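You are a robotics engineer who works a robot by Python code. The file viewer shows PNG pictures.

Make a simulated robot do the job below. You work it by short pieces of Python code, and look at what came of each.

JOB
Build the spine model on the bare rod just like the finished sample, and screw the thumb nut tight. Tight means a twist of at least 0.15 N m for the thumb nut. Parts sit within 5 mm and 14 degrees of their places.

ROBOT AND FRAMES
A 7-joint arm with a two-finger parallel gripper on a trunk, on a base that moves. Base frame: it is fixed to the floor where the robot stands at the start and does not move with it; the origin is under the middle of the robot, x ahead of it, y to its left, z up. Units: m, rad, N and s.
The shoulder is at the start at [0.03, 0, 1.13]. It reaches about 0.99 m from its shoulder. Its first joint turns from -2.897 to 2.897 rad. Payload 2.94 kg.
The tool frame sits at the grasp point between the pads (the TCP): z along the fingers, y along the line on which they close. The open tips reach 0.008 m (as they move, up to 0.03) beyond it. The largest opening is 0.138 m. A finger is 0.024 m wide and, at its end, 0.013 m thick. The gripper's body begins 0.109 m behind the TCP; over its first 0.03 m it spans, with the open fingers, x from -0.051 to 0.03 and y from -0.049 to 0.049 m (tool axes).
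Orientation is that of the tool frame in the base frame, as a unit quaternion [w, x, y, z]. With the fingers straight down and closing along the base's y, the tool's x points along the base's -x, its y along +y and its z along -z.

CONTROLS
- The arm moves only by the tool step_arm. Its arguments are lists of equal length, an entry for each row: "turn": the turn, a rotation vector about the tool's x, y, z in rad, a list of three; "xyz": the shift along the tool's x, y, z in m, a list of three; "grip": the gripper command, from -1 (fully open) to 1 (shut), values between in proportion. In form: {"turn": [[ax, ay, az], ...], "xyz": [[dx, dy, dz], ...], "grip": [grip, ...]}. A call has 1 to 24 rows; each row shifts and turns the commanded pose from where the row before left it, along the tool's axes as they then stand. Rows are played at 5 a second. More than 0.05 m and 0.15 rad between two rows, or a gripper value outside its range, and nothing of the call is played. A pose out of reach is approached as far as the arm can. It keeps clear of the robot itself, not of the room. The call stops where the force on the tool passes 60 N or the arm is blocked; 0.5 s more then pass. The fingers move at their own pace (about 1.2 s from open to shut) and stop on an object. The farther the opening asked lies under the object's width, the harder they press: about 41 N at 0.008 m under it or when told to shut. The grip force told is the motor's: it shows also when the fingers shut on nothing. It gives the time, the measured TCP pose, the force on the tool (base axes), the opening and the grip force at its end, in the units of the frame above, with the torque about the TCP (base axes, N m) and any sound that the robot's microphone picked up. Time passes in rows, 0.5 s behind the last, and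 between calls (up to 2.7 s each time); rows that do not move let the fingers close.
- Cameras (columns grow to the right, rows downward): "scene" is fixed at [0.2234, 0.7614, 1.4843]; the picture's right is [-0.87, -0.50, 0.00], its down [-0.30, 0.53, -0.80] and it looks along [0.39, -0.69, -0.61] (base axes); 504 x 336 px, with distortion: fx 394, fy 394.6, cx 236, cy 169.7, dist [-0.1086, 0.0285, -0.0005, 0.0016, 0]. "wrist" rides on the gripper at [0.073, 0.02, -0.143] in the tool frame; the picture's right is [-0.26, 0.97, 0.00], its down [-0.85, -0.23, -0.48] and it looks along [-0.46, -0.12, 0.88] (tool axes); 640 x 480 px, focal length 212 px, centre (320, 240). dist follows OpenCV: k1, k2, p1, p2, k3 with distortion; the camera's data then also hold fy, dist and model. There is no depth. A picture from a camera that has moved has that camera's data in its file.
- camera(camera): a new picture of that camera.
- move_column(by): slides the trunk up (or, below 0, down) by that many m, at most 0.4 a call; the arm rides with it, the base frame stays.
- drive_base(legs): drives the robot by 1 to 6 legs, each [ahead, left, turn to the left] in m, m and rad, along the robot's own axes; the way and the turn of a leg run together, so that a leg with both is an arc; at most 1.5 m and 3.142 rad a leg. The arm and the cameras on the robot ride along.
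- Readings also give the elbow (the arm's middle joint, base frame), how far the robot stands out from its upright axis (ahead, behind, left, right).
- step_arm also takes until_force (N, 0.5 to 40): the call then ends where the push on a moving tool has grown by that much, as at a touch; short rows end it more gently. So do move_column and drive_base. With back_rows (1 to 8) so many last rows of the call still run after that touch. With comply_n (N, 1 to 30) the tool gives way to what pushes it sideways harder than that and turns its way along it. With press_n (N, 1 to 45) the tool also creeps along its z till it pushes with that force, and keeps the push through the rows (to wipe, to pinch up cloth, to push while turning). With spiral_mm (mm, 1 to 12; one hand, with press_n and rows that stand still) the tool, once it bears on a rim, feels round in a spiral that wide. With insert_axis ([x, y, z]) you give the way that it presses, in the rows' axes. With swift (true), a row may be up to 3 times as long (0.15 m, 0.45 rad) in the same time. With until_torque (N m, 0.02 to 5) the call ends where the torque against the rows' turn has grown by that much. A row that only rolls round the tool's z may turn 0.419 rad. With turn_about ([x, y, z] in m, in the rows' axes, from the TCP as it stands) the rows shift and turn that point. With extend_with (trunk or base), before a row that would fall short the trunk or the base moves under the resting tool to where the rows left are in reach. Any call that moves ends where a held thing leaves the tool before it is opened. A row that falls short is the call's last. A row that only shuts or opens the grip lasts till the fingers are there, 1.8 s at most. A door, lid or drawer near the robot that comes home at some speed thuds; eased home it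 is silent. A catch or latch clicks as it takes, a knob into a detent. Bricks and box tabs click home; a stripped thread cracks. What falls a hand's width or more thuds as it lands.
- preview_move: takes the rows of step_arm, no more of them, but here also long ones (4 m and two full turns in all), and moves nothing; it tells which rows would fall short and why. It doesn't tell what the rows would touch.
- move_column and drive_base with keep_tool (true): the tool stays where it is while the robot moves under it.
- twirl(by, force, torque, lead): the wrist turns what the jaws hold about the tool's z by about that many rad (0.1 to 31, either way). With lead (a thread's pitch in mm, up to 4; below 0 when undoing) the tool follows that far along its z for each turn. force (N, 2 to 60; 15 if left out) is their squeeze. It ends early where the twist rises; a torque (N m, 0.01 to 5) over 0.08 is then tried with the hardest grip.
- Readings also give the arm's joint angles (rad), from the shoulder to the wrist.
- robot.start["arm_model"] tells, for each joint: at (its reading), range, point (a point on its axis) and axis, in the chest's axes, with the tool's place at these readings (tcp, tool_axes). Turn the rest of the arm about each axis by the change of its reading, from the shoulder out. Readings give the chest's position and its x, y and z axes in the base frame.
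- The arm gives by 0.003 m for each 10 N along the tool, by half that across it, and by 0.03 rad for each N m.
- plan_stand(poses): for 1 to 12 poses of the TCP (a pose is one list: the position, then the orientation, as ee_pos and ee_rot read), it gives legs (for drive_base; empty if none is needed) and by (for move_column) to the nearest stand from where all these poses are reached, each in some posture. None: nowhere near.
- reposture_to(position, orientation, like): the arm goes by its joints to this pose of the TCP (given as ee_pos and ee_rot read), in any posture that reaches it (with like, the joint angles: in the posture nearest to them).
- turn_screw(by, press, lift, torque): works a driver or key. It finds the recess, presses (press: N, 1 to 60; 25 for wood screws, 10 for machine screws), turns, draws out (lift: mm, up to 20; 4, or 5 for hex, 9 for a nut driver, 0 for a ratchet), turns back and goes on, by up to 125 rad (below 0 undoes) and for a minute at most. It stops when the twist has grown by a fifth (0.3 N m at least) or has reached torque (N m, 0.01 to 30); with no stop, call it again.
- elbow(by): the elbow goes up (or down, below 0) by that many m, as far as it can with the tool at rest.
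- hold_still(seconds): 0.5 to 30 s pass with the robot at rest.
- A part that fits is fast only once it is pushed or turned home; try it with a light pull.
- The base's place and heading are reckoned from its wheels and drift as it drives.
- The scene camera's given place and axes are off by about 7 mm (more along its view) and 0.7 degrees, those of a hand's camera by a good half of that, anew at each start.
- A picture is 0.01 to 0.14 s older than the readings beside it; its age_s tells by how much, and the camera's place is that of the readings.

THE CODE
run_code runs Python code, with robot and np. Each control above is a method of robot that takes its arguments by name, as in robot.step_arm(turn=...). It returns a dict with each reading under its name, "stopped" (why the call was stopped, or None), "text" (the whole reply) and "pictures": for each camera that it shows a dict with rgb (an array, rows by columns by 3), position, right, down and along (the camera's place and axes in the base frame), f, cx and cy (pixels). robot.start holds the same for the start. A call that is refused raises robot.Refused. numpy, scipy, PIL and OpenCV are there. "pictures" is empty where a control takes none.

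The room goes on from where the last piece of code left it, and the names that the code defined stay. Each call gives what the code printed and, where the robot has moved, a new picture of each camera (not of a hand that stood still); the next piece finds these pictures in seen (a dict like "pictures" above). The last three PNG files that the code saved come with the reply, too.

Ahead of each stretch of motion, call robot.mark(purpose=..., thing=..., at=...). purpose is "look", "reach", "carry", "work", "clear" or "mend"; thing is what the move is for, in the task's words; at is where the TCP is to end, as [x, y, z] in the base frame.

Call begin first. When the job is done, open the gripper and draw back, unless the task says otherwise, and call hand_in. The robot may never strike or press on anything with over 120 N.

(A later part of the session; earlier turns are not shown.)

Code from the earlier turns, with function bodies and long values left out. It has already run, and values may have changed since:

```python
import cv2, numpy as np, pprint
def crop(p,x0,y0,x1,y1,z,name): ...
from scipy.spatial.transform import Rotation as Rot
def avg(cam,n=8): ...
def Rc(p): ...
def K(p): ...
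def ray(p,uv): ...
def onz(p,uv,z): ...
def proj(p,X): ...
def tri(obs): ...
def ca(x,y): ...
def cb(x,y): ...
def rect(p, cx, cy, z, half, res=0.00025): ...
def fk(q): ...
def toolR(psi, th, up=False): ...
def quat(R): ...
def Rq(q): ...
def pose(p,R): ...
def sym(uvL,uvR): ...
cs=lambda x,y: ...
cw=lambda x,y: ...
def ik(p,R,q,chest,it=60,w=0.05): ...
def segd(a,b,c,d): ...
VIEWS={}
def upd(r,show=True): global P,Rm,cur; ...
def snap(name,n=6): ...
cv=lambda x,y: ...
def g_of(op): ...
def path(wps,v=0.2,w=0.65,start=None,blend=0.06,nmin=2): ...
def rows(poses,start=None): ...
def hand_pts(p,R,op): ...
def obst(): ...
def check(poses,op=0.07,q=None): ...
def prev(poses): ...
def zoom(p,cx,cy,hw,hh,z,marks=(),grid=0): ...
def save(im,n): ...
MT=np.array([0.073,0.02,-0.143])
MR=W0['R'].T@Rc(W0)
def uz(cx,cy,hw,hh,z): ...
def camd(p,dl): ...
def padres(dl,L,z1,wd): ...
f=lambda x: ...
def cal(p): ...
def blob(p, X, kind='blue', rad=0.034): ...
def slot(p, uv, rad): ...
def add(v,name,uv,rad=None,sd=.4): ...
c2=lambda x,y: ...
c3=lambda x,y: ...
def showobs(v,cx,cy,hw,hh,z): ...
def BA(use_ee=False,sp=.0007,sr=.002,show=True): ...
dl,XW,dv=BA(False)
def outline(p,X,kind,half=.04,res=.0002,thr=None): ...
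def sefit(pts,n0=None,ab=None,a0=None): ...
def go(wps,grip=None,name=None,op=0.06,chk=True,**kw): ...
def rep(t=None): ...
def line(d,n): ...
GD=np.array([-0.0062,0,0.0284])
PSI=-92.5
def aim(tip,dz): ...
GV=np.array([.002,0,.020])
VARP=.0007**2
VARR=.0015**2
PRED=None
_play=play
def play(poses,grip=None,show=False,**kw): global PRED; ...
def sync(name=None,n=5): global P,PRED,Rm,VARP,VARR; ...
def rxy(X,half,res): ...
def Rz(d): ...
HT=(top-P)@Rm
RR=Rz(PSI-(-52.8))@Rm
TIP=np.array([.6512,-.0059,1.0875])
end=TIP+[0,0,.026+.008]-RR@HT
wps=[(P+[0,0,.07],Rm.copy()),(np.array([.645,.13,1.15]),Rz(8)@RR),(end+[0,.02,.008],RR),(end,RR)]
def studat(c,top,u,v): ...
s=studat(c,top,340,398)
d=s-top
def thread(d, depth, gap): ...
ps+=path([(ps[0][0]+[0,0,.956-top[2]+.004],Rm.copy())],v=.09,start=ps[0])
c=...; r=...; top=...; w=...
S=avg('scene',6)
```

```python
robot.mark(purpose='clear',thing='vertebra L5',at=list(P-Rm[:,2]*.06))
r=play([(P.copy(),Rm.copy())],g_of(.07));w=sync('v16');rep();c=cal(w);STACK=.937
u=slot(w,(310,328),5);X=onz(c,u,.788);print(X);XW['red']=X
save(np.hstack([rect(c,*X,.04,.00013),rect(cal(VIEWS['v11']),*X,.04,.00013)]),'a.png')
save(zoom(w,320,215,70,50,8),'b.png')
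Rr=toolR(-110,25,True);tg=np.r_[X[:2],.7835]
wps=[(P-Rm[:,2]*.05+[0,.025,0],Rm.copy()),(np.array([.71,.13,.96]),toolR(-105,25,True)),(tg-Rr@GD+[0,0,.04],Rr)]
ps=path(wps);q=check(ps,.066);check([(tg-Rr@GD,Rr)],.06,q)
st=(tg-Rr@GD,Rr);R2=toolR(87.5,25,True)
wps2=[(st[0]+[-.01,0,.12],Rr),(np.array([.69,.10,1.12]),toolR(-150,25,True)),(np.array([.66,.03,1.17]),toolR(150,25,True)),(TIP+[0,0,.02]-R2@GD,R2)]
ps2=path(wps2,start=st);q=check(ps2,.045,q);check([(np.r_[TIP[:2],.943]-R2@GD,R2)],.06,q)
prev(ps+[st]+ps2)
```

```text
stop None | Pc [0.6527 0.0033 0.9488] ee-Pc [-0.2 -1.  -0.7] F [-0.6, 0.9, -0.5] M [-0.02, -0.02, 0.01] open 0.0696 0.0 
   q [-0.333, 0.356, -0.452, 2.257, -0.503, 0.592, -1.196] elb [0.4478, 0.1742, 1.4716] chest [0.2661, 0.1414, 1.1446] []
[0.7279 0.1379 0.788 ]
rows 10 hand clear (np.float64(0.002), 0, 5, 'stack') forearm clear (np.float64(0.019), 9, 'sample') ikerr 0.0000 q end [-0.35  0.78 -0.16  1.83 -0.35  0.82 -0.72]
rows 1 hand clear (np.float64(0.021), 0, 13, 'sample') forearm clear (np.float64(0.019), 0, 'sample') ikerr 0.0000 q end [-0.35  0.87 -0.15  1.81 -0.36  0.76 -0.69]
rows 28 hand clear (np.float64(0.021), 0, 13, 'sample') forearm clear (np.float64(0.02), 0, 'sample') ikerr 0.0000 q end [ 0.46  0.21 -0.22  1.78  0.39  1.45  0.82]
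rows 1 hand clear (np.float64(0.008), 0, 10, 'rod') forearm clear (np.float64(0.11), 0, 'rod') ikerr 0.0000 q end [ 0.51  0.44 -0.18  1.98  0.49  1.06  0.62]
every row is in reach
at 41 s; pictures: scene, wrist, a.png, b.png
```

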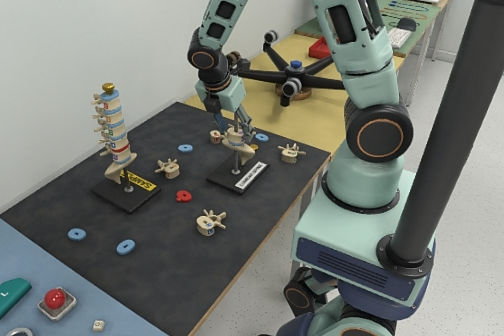

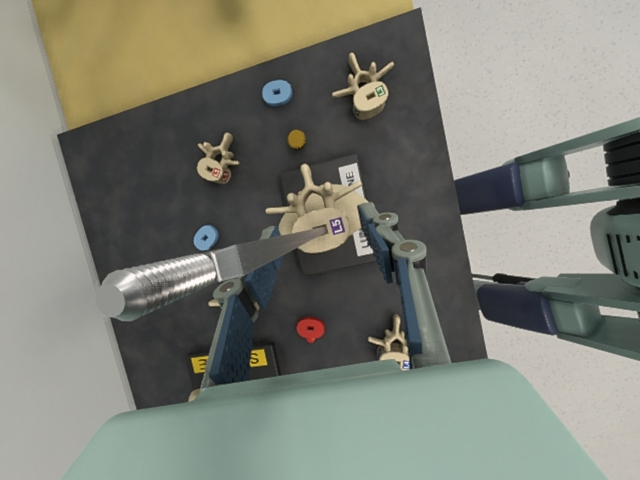

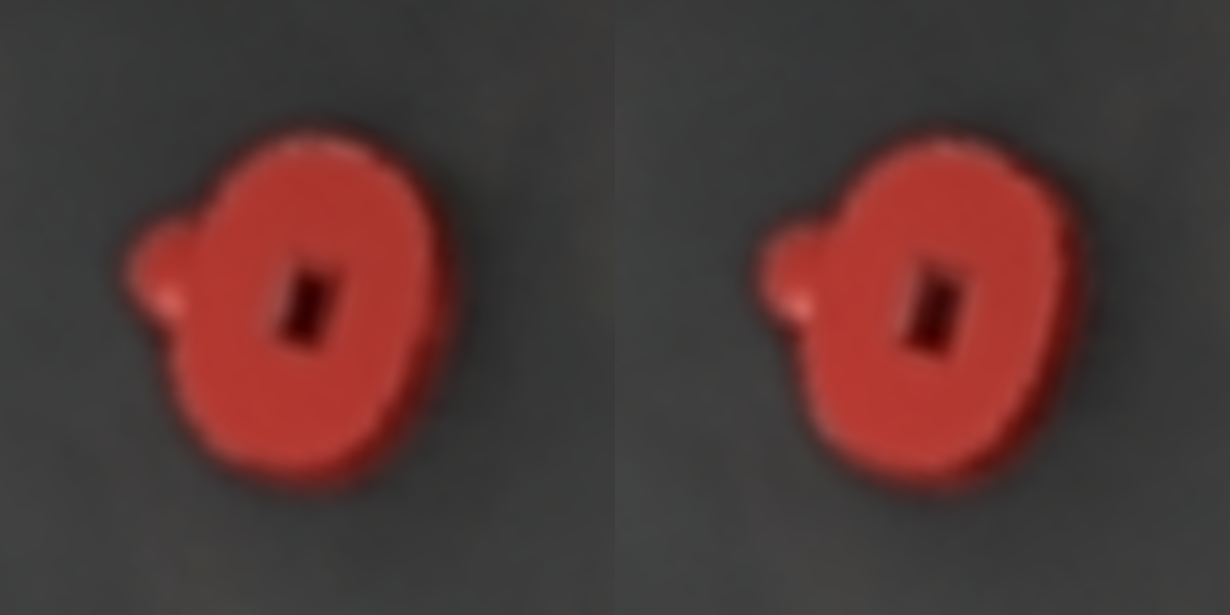

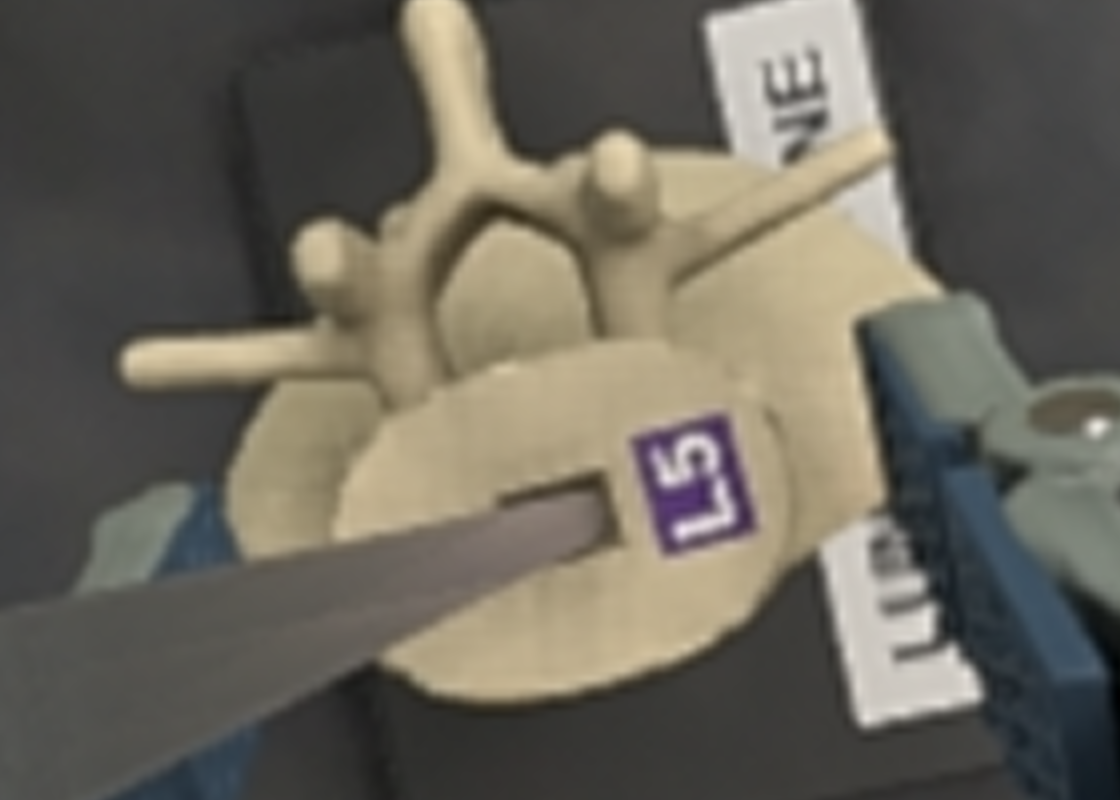

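```python
robot.mark(purpose='reach',thing='red disc',at=[0.73,0.14,0.812])
Rr=toolR(-104,25,True);tg=np.r_[XW['red'][:2],.7835]
wps=[(P-Rm[:,2]*.045+[0,.03,0],Rm.copy()),(np.array([.71,.125,.95]),toolR(-102,25,True)),(tg-Rr@GD+[0,0,.03],Rr)]
w=go(wps,g_of(.064),'v17',op=.064);c=cal(w)
u=slot(w,proj(c,XW['red']),8);X=onz(c,u,.788);print(X)
pts,im=outline(c,X,'red',thr=.6);d=pts-X[:2];m=~((d@[.25,.97]>.01)&(np.abs(d@[.97,-.25])<.011));x,e=sefit(pts[m],a0=-.25);print(x,np.degrees(x[2]),e)
save(rect(c,*X,.04,.0001),'a.png')
S=avg('scene',4);save(zoom(S,160,130,110,100,4.5),'b.png')
```

```text
rows 10 hand clear (np.float64(0.001), 0, 5, 'stack') forearm clear (np.float64(0.032), 9, 'sample') ikerr 0.0000 q end [-0.37  0.78 -0.16  1.86 -0.4   0.76 -0.75]
stop None | Pc [0.7299 0.1435 0.8417] ee-Pc [ 0.4  0.1 -1.1] F [0.4, 0.0, 0.8] M [-0.01, 0.02, 0.03] open 0.0635 0.1 
   q [-0.483, 0.799, -0.302, 1.864, -0.265, 0.724, -0.866] elb [0.5493, 0.2635, 1.3713] chest [0.2662, 0.1414, 1.145] []
   err mm [ 0.4 -0.6 -0.2] deg [-0.24 -0.19  0.1 ]
[0.727  0.1395 0.788 ]
[ 0.728   0.1394 -0.2836  0.0212  0.0157  2.3681] -16.24931003005108 0.09241565524405526
at 43 s; pictures: scene, wrist, a.png, b.png
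```

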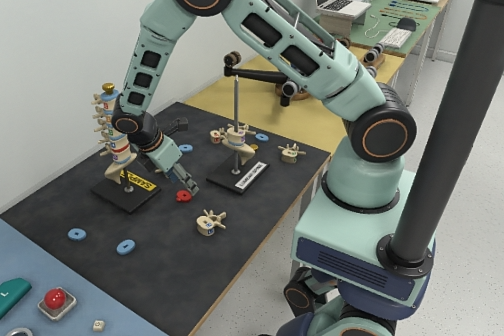

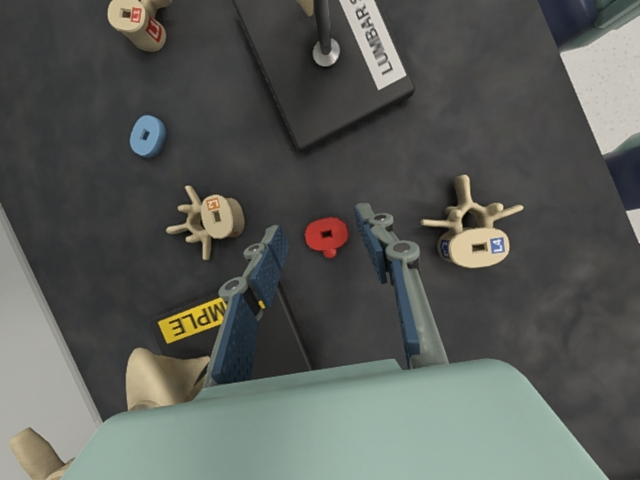

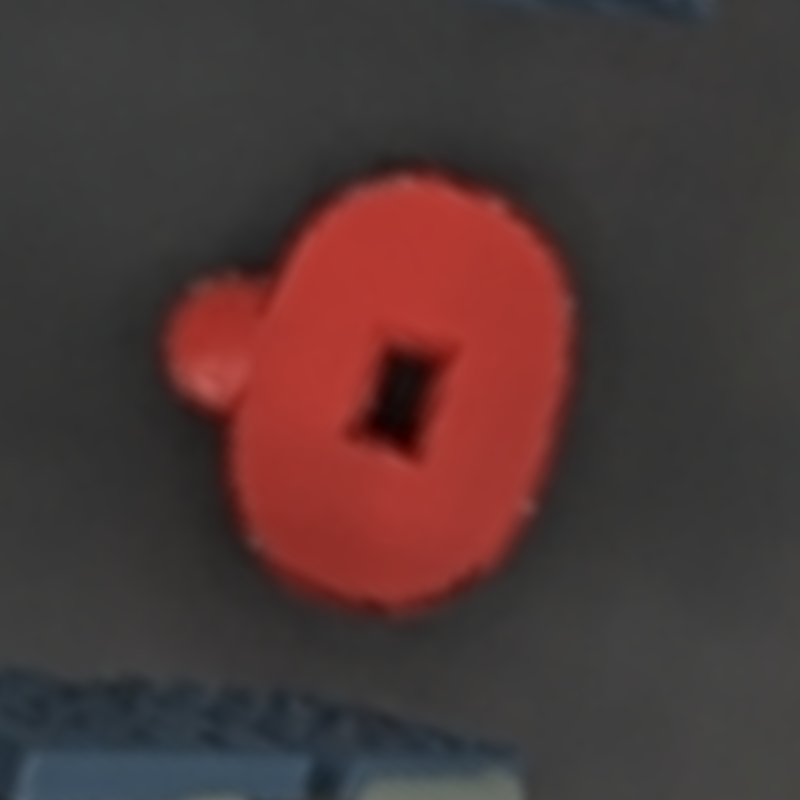

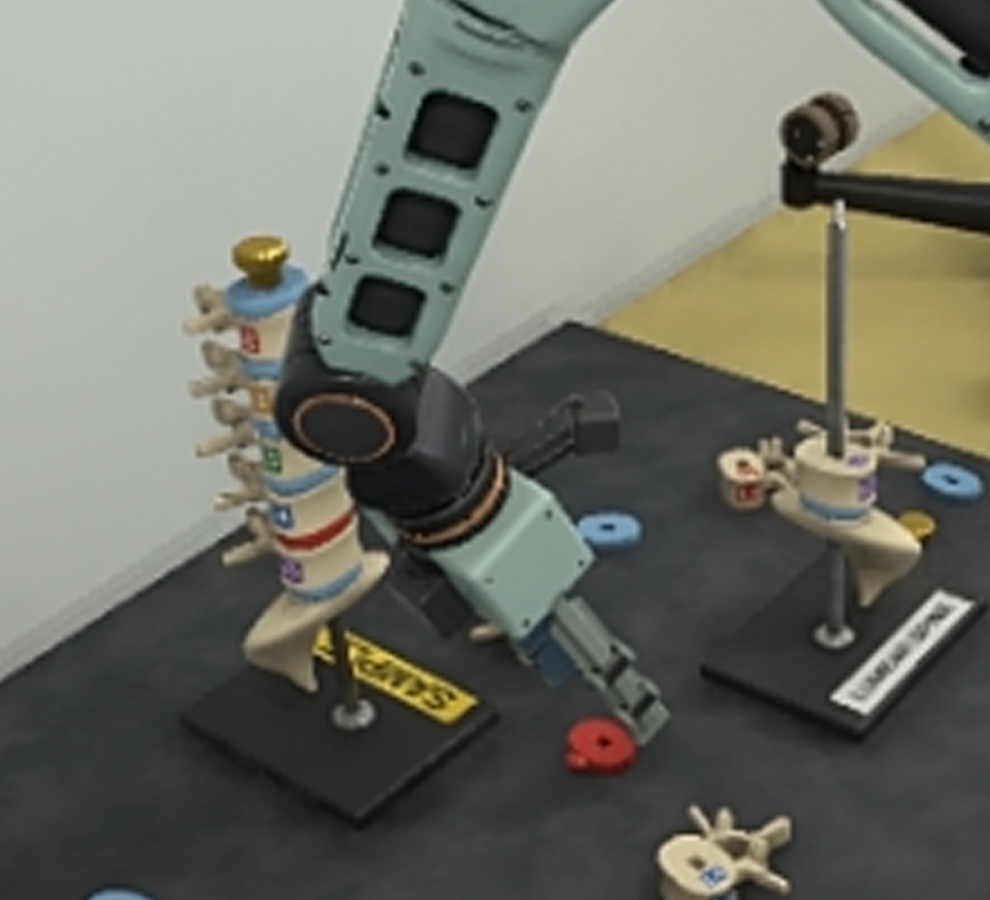

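```python
Rr=toolR(-106.3,25,True);tg=np.r_[.7273,.1393,0];e=tg-Rr@GD;e[2]=.8132
ps=path([(e,Rr)],v=.05);ps+=[ps[-1]]*2
r=play(ps,[g_of(.06)]*(len(ps)-2)+[g_of(.039)]*2);w=sync('v18');rep(ps[-1]);c=cal(w)
top=P+Rm@GD;top[2]=.7885
pts,im=outline(c,top,'red',thr=.6);d=pts-top[:2];m=~((d@[.25,.97]>.01)&(np.abs(d@[.97,-.25])<.011));x,e=sefit(pts[m],a0=-.25);print(x,np.degrees(x[2]),e)
save(rect(c,*top,.04,.0001),'a.png');print(top)
```

```text
stop None | Pc [0.7293 0.1452 0.8136] ee-Pc [0.4 0.1 0.8] F [-0.2, -0.8, 0.7] M [0.0, 0.01, 0.0] open 0.0445 20.4 
   q [-0.468, 0.871, -0.286, 1.829, -0.237, 0.709, -0.831] elb [0.5658, 0.2672, 1.3514] chest [0.2661, 0.1414, 1.1449] []
   err mm [ 0.2 -0.3  0.4] deg [-0.02  0.06 -0.09]
[ 0.7278  0.1394 -0.2952  0.0202  0.0157  2.3939] -16.91632933230162 0.1315213704668518
[0.7275 0.139  0.7885]
at 46 s; pictures: scene, wrist, a.png
```

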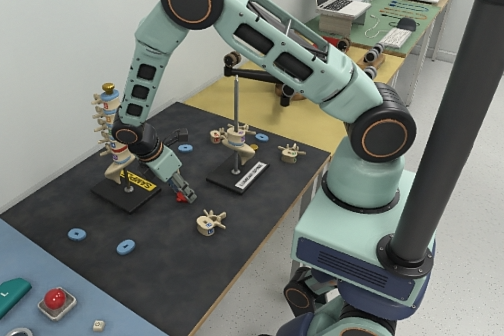

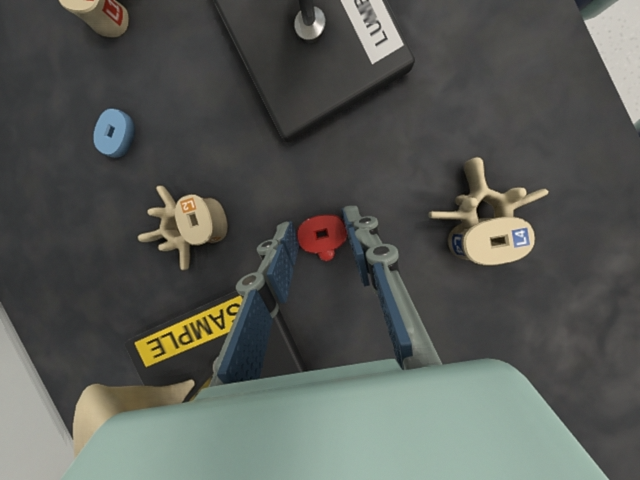

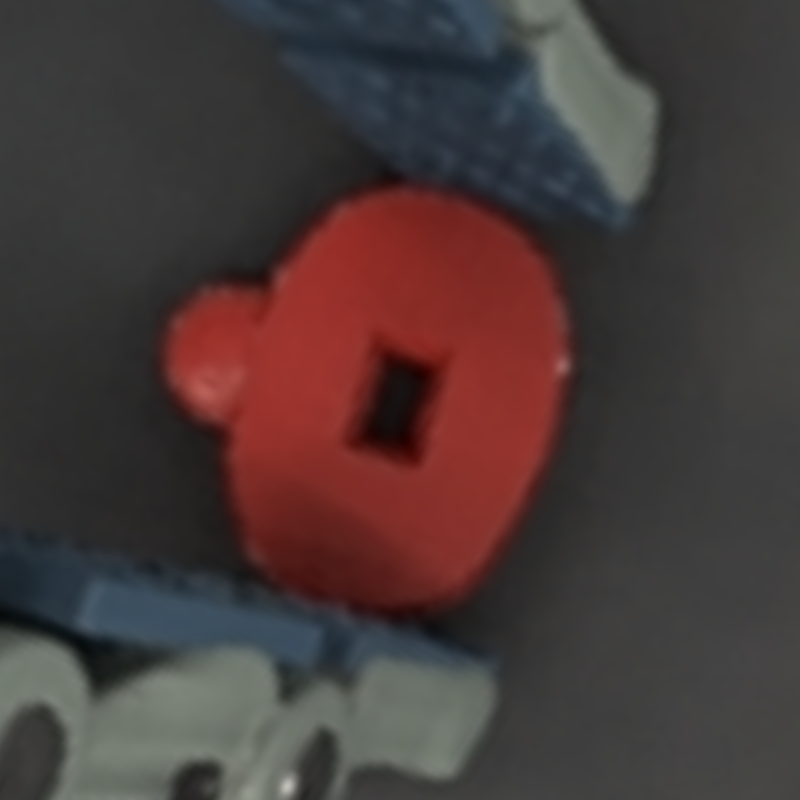

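```python
top=rxy(top,.04,.0001)(400,397);HT=(top-P)@Rm;print(HT)
robot.mark(purpose='carry',thing='red disc',at=[0.651,-0.012,0.972])
R0=Rm.copy();RR=Rz(-166.2)@R0
end=TIP+[0,0,.0085+.007]-RR@HT
wps=[(P+[-.008,-.003,.10],Rz(-5)@R0),(np.array([.695,.095,1.08]),Rz(-45)@R0),(np.array([.665,.03,1.165]),Rz(-110)@R0),(end+[0,0,.012],Rz(-160)@R0),(end,RR)]
ps=path(wps,w=.7,blend=.06);check(ps,.045)
T,X=rows(ps);print(np.linalg.norm(T,axis=1).max(),np.linalg.norm(X,axis=1).max())
print(min(np.linalg.norm((p+R@HT)[:2]-TIP[:2]) for p,R in ps if (p+R@HT)[2]<1.102))
ps=path(wps,w=.72,v=.22)
if len(ps)>24: print('rows',len(ps))
r=play(ps);w=sync('v19');rep(ps[-1]);c=cal(w);top=P+Rm@HT;print(top)
save(np.hstack([rect(c,*top,.06,.0002),rect(c,*top,.012,.00004)]),'a.png')
```

```text
[-0.0049 -0.0003  0.0254]
rows 26 hand clear (np.float64(0.016), 25, 0, 'rod') forearm clear (np.float64(0.026), 1, 'sample') ikerr 0.0000 q end [ 0.44  0.22 -0.25  1.79  0.4   1.43  0.81]
0.13518291409921132 0.03763249665226014
0.07399798446017053
rows 25
stop None | Pc [ 0.6509 -0.0147  1.1267] ee-Pc [-0.2 -0.9  0.6] F [-0.2, -1.1, 0.3] M [0.01, 0.04, -0.02] open 0.0445 20.2 
   q [-0.124, 0.335, -0.955, 1.785, 0.576, 1.525, 0.634] elb [0.4381, 0.1307, 1.4763] chest [0.2661, 0.1413, 1.1449] []
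   err mm [-0.3 -2.5 -1.3] deg [ 0.47 -0.18 -0.27]
[ 0.651  -0.0082  1.1017]
at 52 s; pictures: scene, wrist, a.png
```

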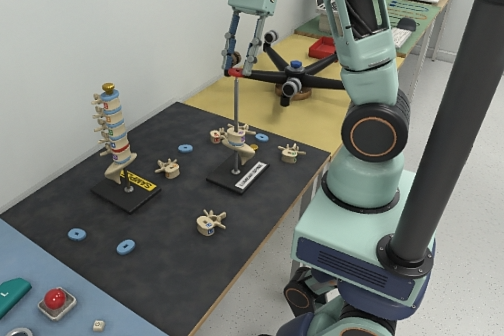

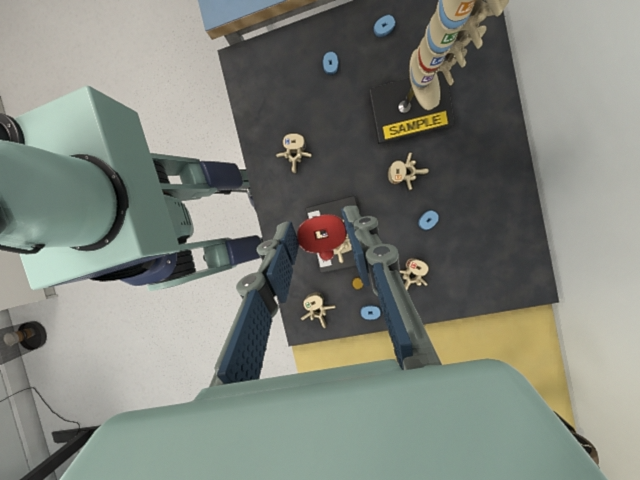

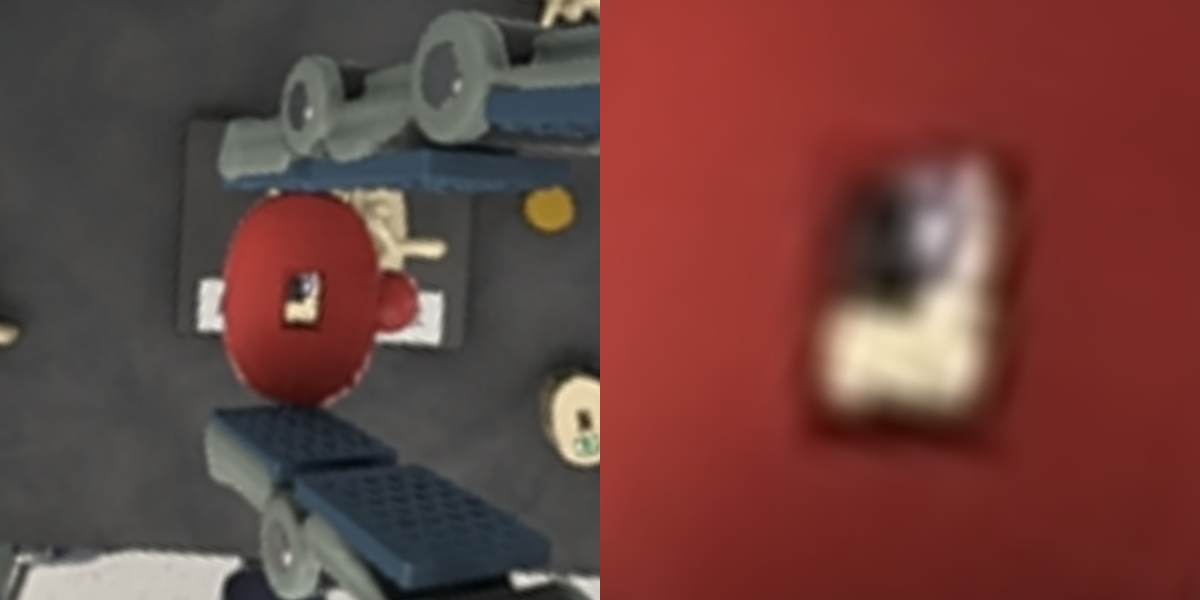

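```python
s=studat(c,top,260,251);d=s-top;print('stud',s,'offset',d*1e3)
pts,im=outline(c,top,'red',thr=.45);dd=pts-top[:2];m=~((dd[:,1]<-.01)&(np.abs(dd[:,0])<.011));x,e=sefit(pts[m],a0=0);print(x,np.degrees(x[2]),e)
w=sync('v19',12);c=cal(w)
save(zoom(w,450,60,60,60,9),'a.png')
```

```text
stud [ 0.6514 -0.0064  1.0875] offset [  0.4294   1.7746 -14.2196]
[ 0.6518 -0.0082 -0.0637  0.0204  0.0156  2.6047] -3.65015440672945 0.10071789793189424
at 52 s; pictures: a.png
```

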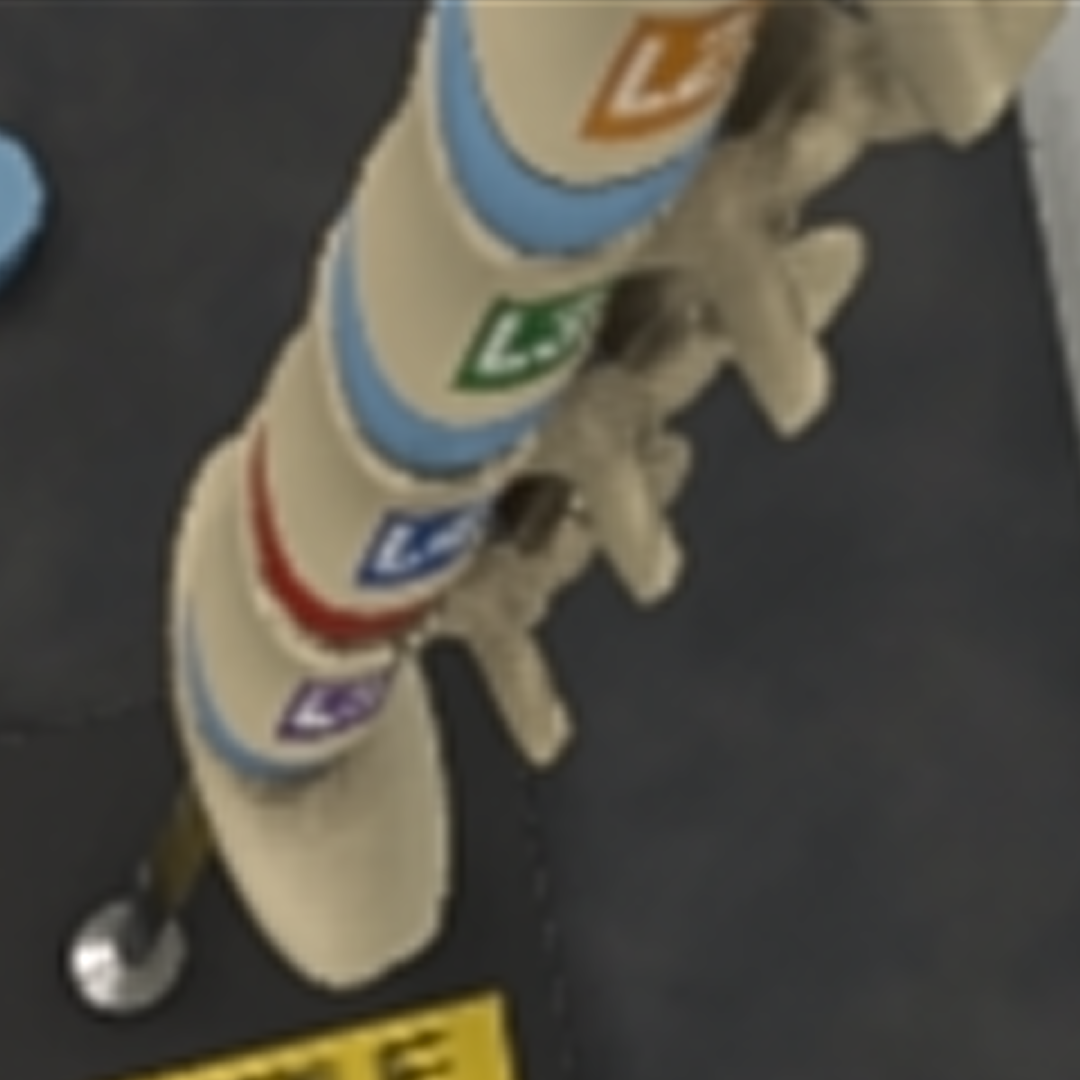

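```python
def thread(d,depth,gap,yaw=0):
    R=Rz(yaw)@Rm;a=P+Rm@HT+[d[0],d[1],-gap*.4]-R@HT;n=int(np.ceil(depth/.005))
    ps=[(a,R)]+[(a+[0,0,-depth*(i+1)/n],R) for i in range(n)]
    r=play(ps,until_force=6);w=sync('t');rep(ps[-1]);return w
w=thread([.0003,.0015],.026,.006,1.0);c=cal(w);top=P+Rm@HT;print(top)
save(np.hstack([rect(c,*top,.06,.0002),rect(c,*top,.012,.00004)]),'a.png')
```

```text
stop None | Pc [ 0.6517 -0.0132  1.0989] ee-Pc [0.9 0.3 0.8] F [0.2, -0.5, -0.4] M [-0.01, -0.02, 0.0] open 0.0445 20.6 
   q [-0.106, 0.37, -0.93, 1.829, 0.599, 1.471, 0.581] elb [0.4467, 0.1309, 1.475] chest [0.2661, 0.1413, 1.145] []
   err mm [0.5 0.6 0.8] deg [-0.04  0.04  0.08]
[ 0.6517 -0.0066  1.0739]
at 53 s; pictures: scene, wrist, a.png
```

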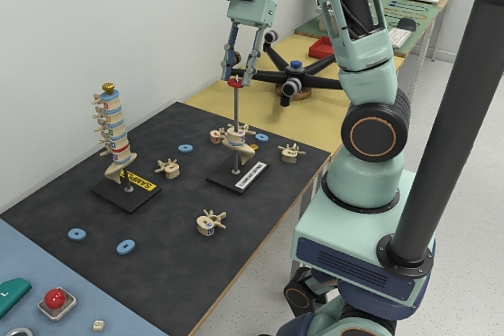

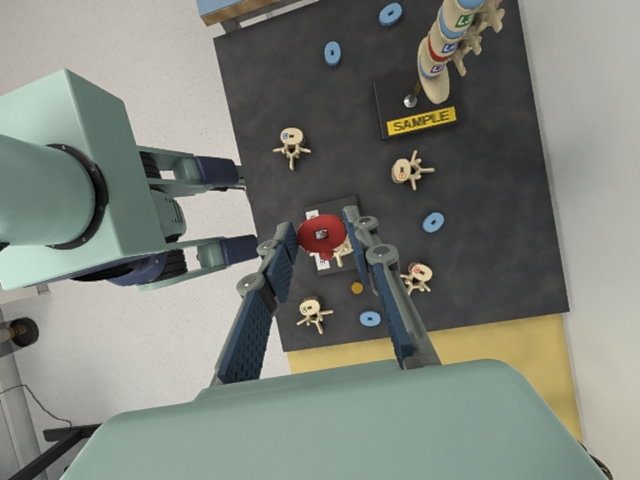

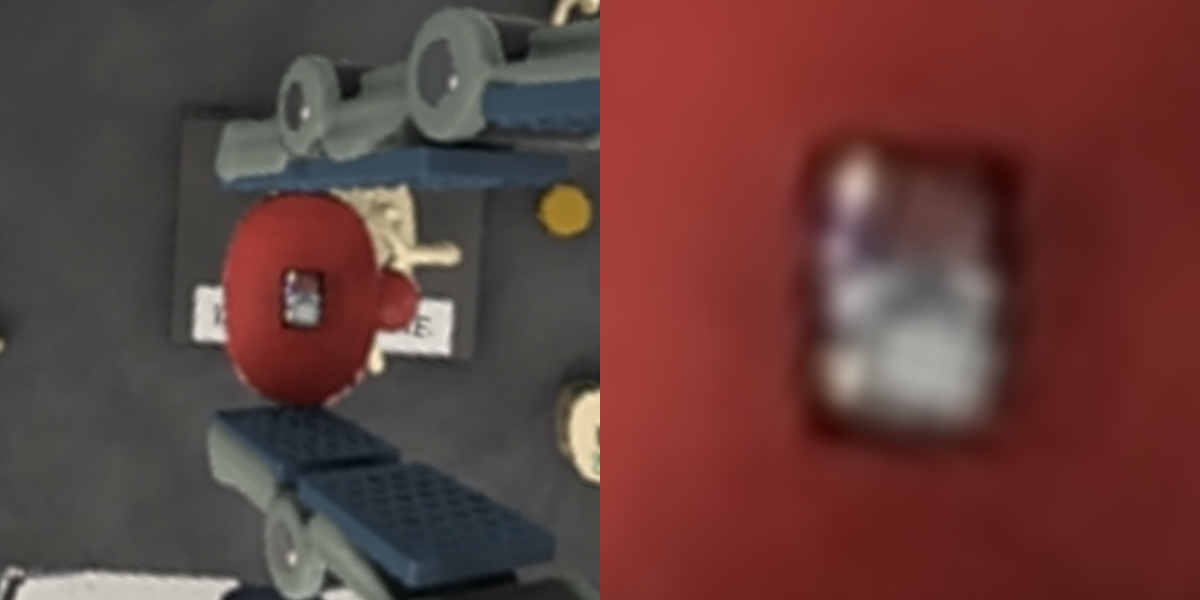

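```python
ps=path([(P+[0,-.0003,.9495-top[2]],Rm.copy())],v=.09)
r=play(ps,comply_n=2);w=sync('v20');rep(ps[-1])
assert not r['stopped'] and r['contact_force'][2]<4
robot.mark(purpose='clear',thing='red disc',at=list(P-Rm[:,2]*.06))
r=play([(P.copy(),Rm.copy())],g_of(.066));w=sync('v21');rep();c=cal(w);STACK=.9455
save(zoom(w,320,240,70,50,8),'b.png')
c17=cal(VIEWS['v17']);u=slot(VIEWS['v17'],(480,247),7);X=onz(c17,u,.805);print(X,onz(cal(VIEWS['v12']),slot(VIEWS['v12'],(388,73),6),.805));XW['L4']=X
save(rect(c17,*X,.06,.0002),'a.png')
RL=toolR(-108,25,True);tg=np.r_[X[:2],.7985]
wps=[(P-Rm[:,2]*.05+[0,-.025,0],Rm.copy()),(np.array([.59,-.07,1.09]),toolR(125,20,True)),(np.array([.55,.03,1.09]),toolR(180,12,True)),(np.array([.585,.16,.98]),toolR(-130,22,True)),(tg-RL@GV+[0,0,.055],RL)]
ps=path(wps,w=.72);check(ps,.07);check(ps[3:],.07);prev(ps)
```

```text
stop None | Pc [ 0.6516 -0.0132  0.9753] ee-Pc [0.3 0.1 0.9] F [-0.7, 0.8, -0.5] M [0.01, -0.02, 0.02] open 0.0445 20.3 
   q [0.01, 0.574, -0.803, 1.963, 0.766, 1.243, 0.368] elb [0.5116, 0.1132, 1.4368] chest [0.2661, 0.1414, 1.145] []
   err mm [-0.1  0.3  0.8] deg [ 0.04 -0.01 -0.07]
stop None | Pc [ 0.6516 -0.0132  0.9753] ee-Pc [0.4 0.1 0.9] F [-0.4, 0.3, 0.0] M [-0.03, 0.04, 0.01] open 0.0653 0.1 
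   q [0.01, 0.574, -0.803, 1.963, 0.766, 1.243, 0.368] elb [0.5116, 0.1132, 1.4368] chest [0.2661, 0.1414, 1.145] []
[0.6161 0.209  0.805 ] [0.614  0.2116 0.805 ]
rows 25 hand clear (np.float64(0.008), 0, 5, 'stack') forearm clear (np.float64(0.123), 0, 'rod') ikerr 0.0000 q end [-0.35  0.6   0.14  2.13 -0.53  0.82 -0.32]
rows 22 hand clear (np.float64(0.017), 5, 6, 'rod') forearm clear (np.float64(0.152), 19, 'sample') ikerr 0.0000 q end [-0.38  0.6   0.12  2.13 -0.51  0.81 -0.34]
every row is in reach
at 57 s; pictures: scene, wrist, b.png, a.png
```

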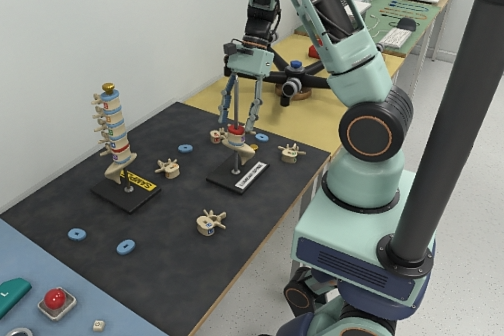

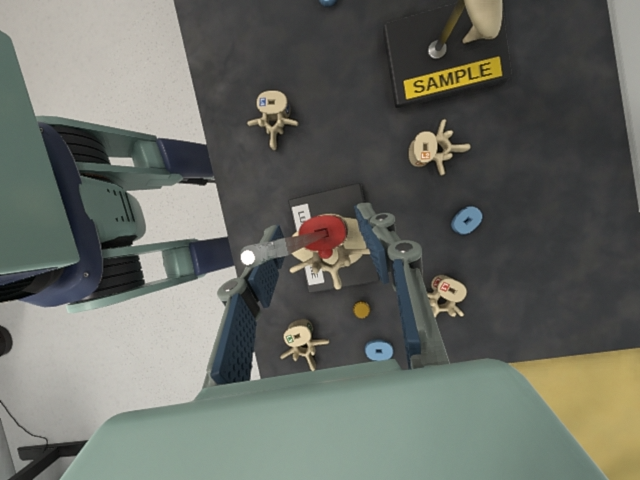

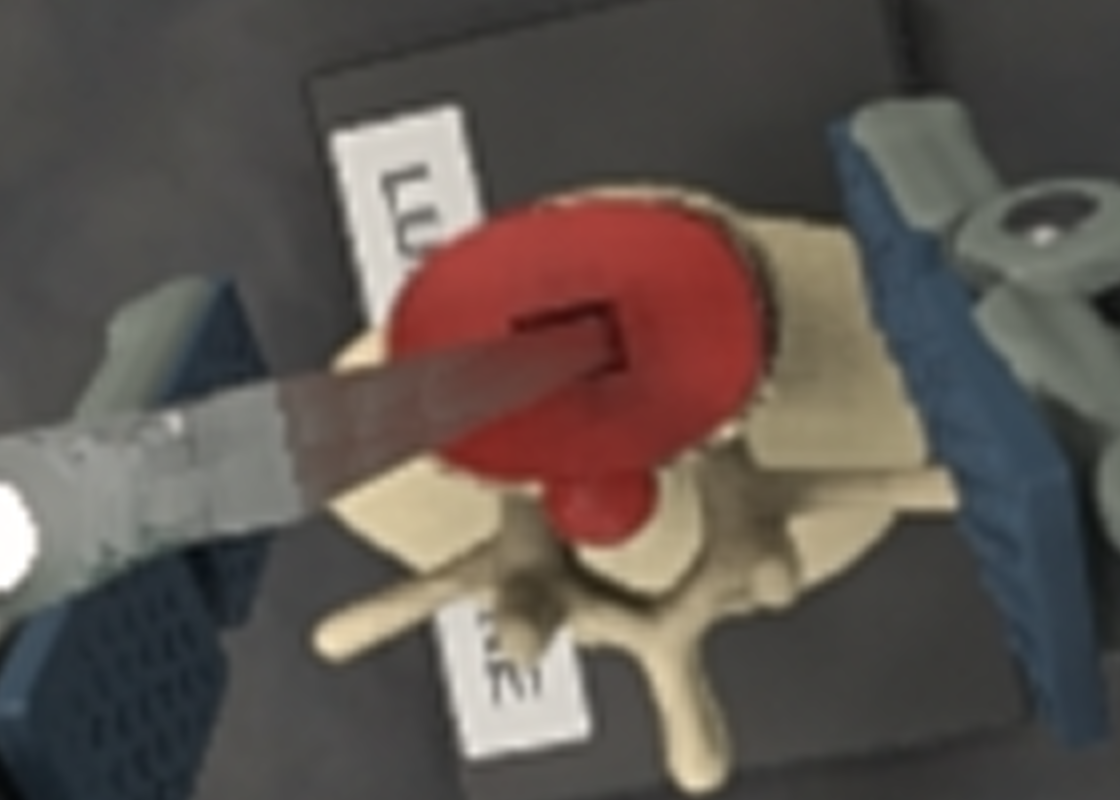

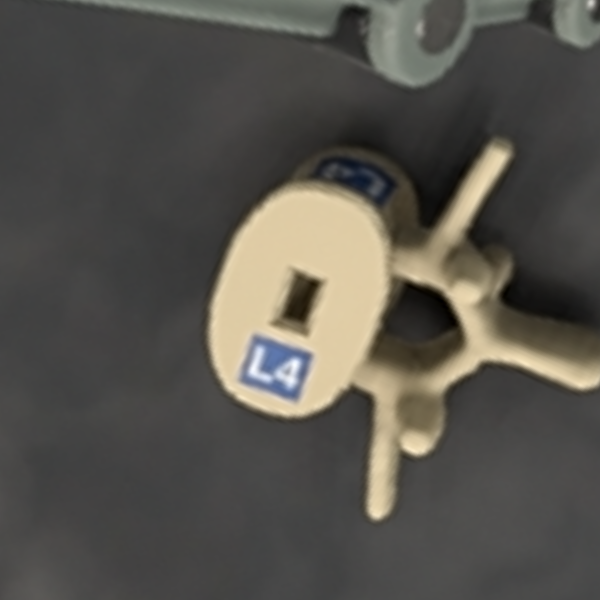

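```python
robot.mark(purpose='reach',thing='vertebra L4',at=[0.618,0.22,0.816])
RL=toolR(-108.8,25,True);tg=np.r_[.6155,.21,.7985]
wps=[(P-Rm[:,2]*.05+[0,-.03,0],Rm.copy()),(np.array([.575,-.08,1.08]),toolR(125,20,True)),(np.array([.535,.03,1.09]),toolR(180,12,True)),(np.array([.58,.17,.98]),toolR(-130,22,True)),(tg-RL@GV+[0,0,.05],RL)]
w=go(wps,g_of(.072),'v22',op=.07,w=.75,v=.22);c=cal(w)
u=slot(w,proj(c,tg+[0,0,.0065]),9);X=onz(c,u,.805);print(X)
save(rect(c,*X,.06,.00012),'a.png')
```

```text
rows 24 hand clear (np.float64(0.007), 0, 5, 'stack') forearm clear (np.float64(0.123), 0, 'rod') ikerr 0.0000 q end [-0.35  0.62  0.14  2.12 -0.53  0.82 -0.31]
stop None | Pc [0.6179 0.2201 0.8649] ee-Pc [-1.  -0.3 -0.1] F [0.3, 0.2, -0.5] M [-0.02, -0.03, 0.04] open 0.0717 0.1 
   q [-0.677, 0.632, -0.223, 2.115, -0.257, 0.749, -0.557] elb [0.4897, 0.2862, 1.4145] chest [0.2632, 0.1412, 1.1446] []
   err mm [-0.9  0.3 -0.9] deg [-0.4   0.36  0.18]
[0.6145 0.2093 0.805 ]
at 62 s; pictures: scene, wrist, a.png
```

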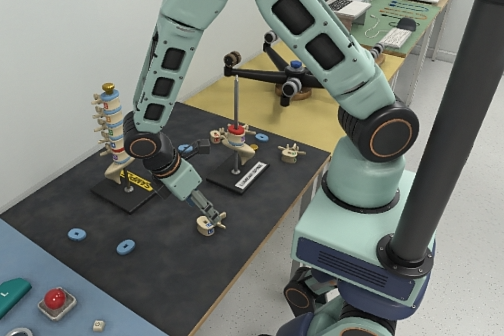

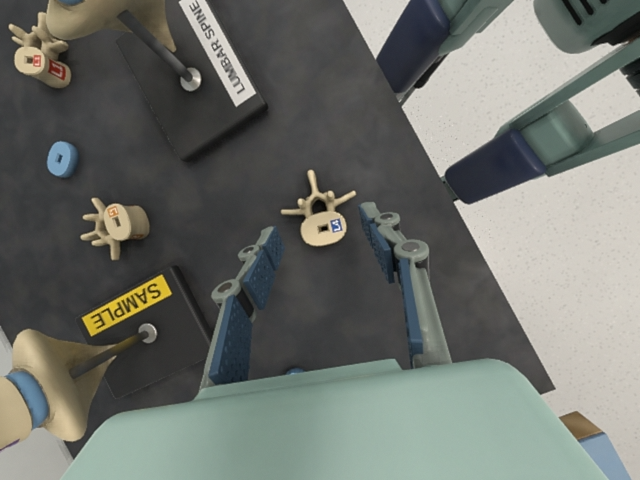

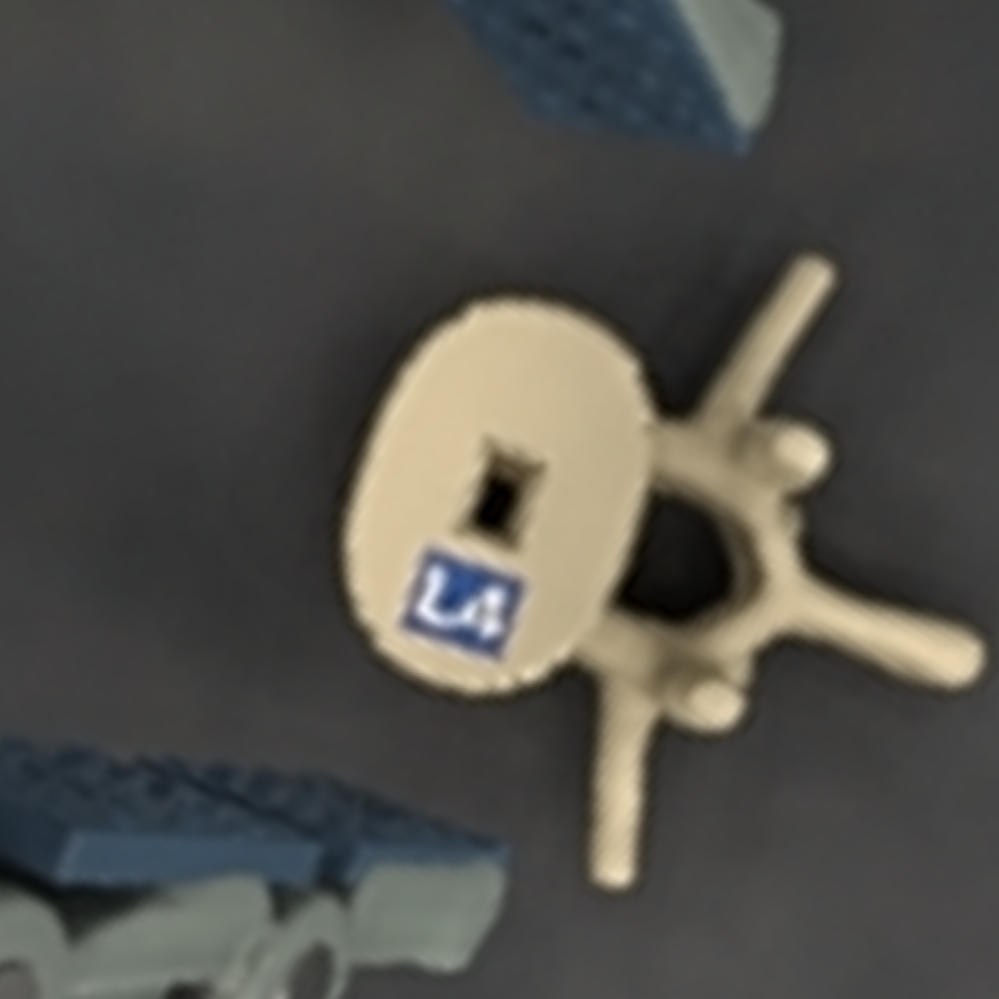

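```python
X=rxy(X,.06,.00012)(499,495);RL=toolR(-108.8,25,True);tg=np.r_[X[:2],.7985]
ps=path([(tg-RL@GV,RL)],v=.1);ps+=[ps[-1]]*2
r=play(ps,[g_of(.072)]*(len(ps)-2)+[g_of(.041)]*2);w=sync('v23');rep(ps[-1]);c=cal(w)
top=P+Rm@GV;top[2]=.805
save(rect(c,*top,.06,.00012),'a.png');print(top)
```

```text
stop None | Pc [0.6191 0.2198 0.8155] ee-Pc [ 0.5  0.4 -0.7] F [0.4, -0.6, 0.1] M [-0.02, 0.03, 0.03] open 0.0478 24.3 
   q [-0.67, 0.754, -0.216, 2.101, -0.26, 0.628, -0.522] elb [0.5148, 0.3028, 1.3812] chest [0.2633, 0.1413, 1.1446] []
   err mm [ 0.7  0.6 -0.3] deg [ 0.04 -0.24  0.03]
[0.6159 0.2101 0.805 ]
at 64 s; pictures: scene, wrist, a.png
```

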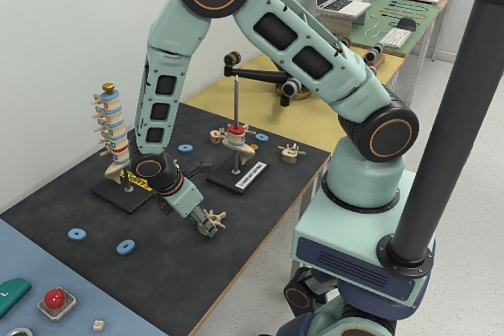

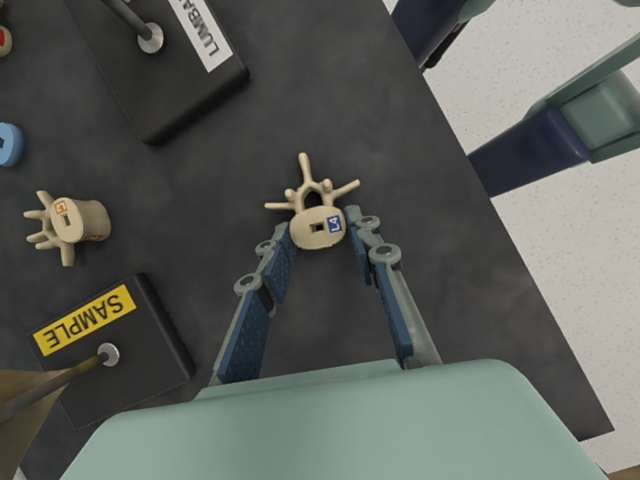

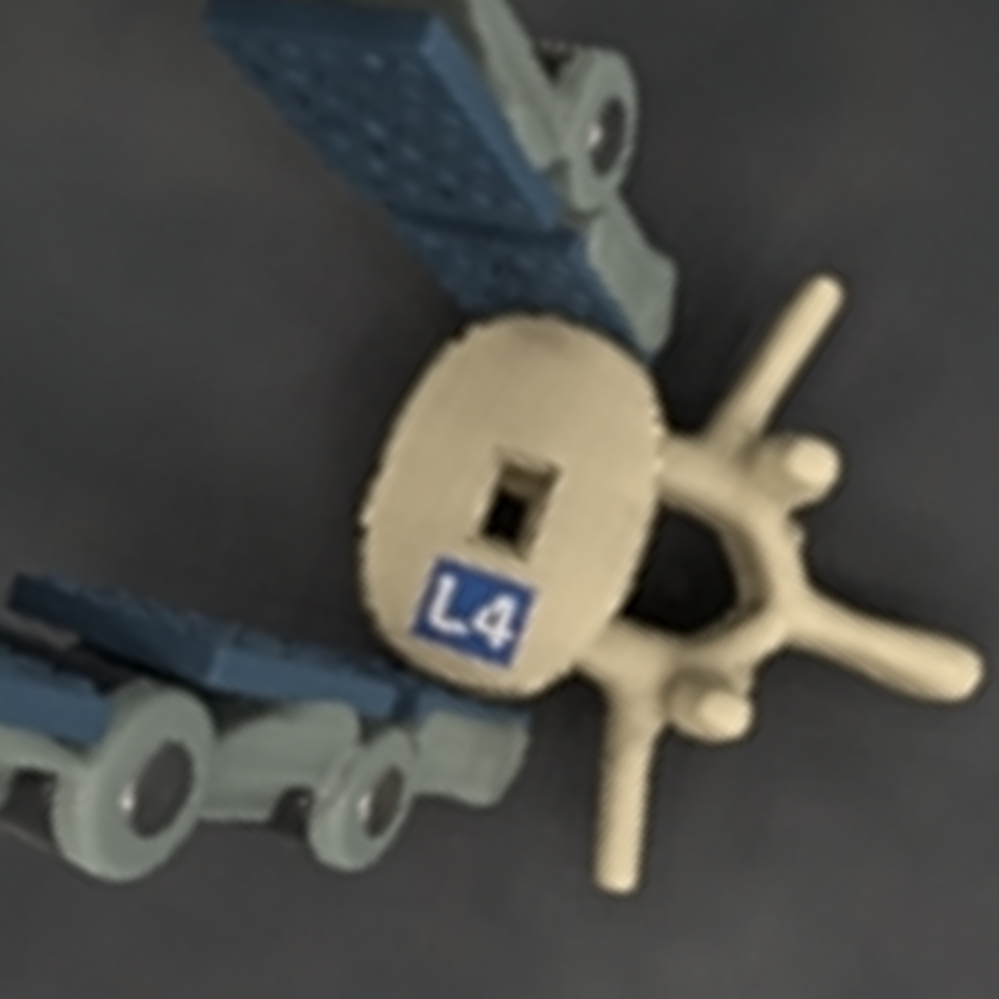

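```python
top=rxy(top,.06,.00012)(514,505);HT=(top-P)@Rm;print(HT)
PSI=-92.8;R0=Rm.copy();RR=Rz(PSI+109.8)@R0
TIP=np.array([.6514,-.0064,1.0875])
robot.mark(purpose='carry',thing='vertebra L4',at=[0.652,0.005,0.982])
end=TIP+[0,0,.025+.007]-RR@HT
wps=[(P+[0,-.01,.12],Rz(4)@R0),(np.array([.643,.11,1.15]),Rz(-2)@RR),(end+[0,.02,.01],RR),(end,RR)]
w=go(wps,None,'v24',op=.05,blend=.04);c=cal(w);top=P+Rm@HT;print(top)
def slotview(c,top,name='a.png'):
    b=rect(c,*top,.012,.00004).copy();e=onz(c,proj(c,np.r_[top[:2],TIP[2]]),top[2]);u=(top[1]+.012-e[1])/.00004;v=(top[0]+.012-e[0])/.00004
    cv2.circle(b,(int(u),int(v)),52,(255,0,255),1,cv2.LINE_AA);print('centred stud would show at',round(u),round(v))
    save(np.hstack([rect(c,*top,.06,.0002),b]),name)
slotview(c,top)
```

```text
[0.0065 0.     0.0146]
rows 15 hand clear (np.float64(0.02), 14, 5, 'rod') forearm clear (np.float64(0.157), 0, 'sample') ikerr 0.0000 q end [-0.18 -0.   -0.24  2.04 -0.48  1.13 -1.38]
stop None | Pc [0.6509 0.0044 1.1282] ee-Pc [ 0.4 -0.7 -0.6] F [0.0, -0.1, -0.7] M [0.02, 0.01, 0.03] open 0.0478 24.5 
   q [-0.387, -0.01, -0.449, 2.053, -0.49, 1.127, -1.381] elb [0.3276, 0.1358, 1.5065] chest [0.2659, 0.1414, 1.144] []
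   err mm [-0.8 -1.3 -1.8] deg [-0.08 -0.1  -0.06]
[ 0.6506 -0.0077  1.1177]
centred stud would show at 284 387
at 68 s; pictures: scene, wrist, a.png
```

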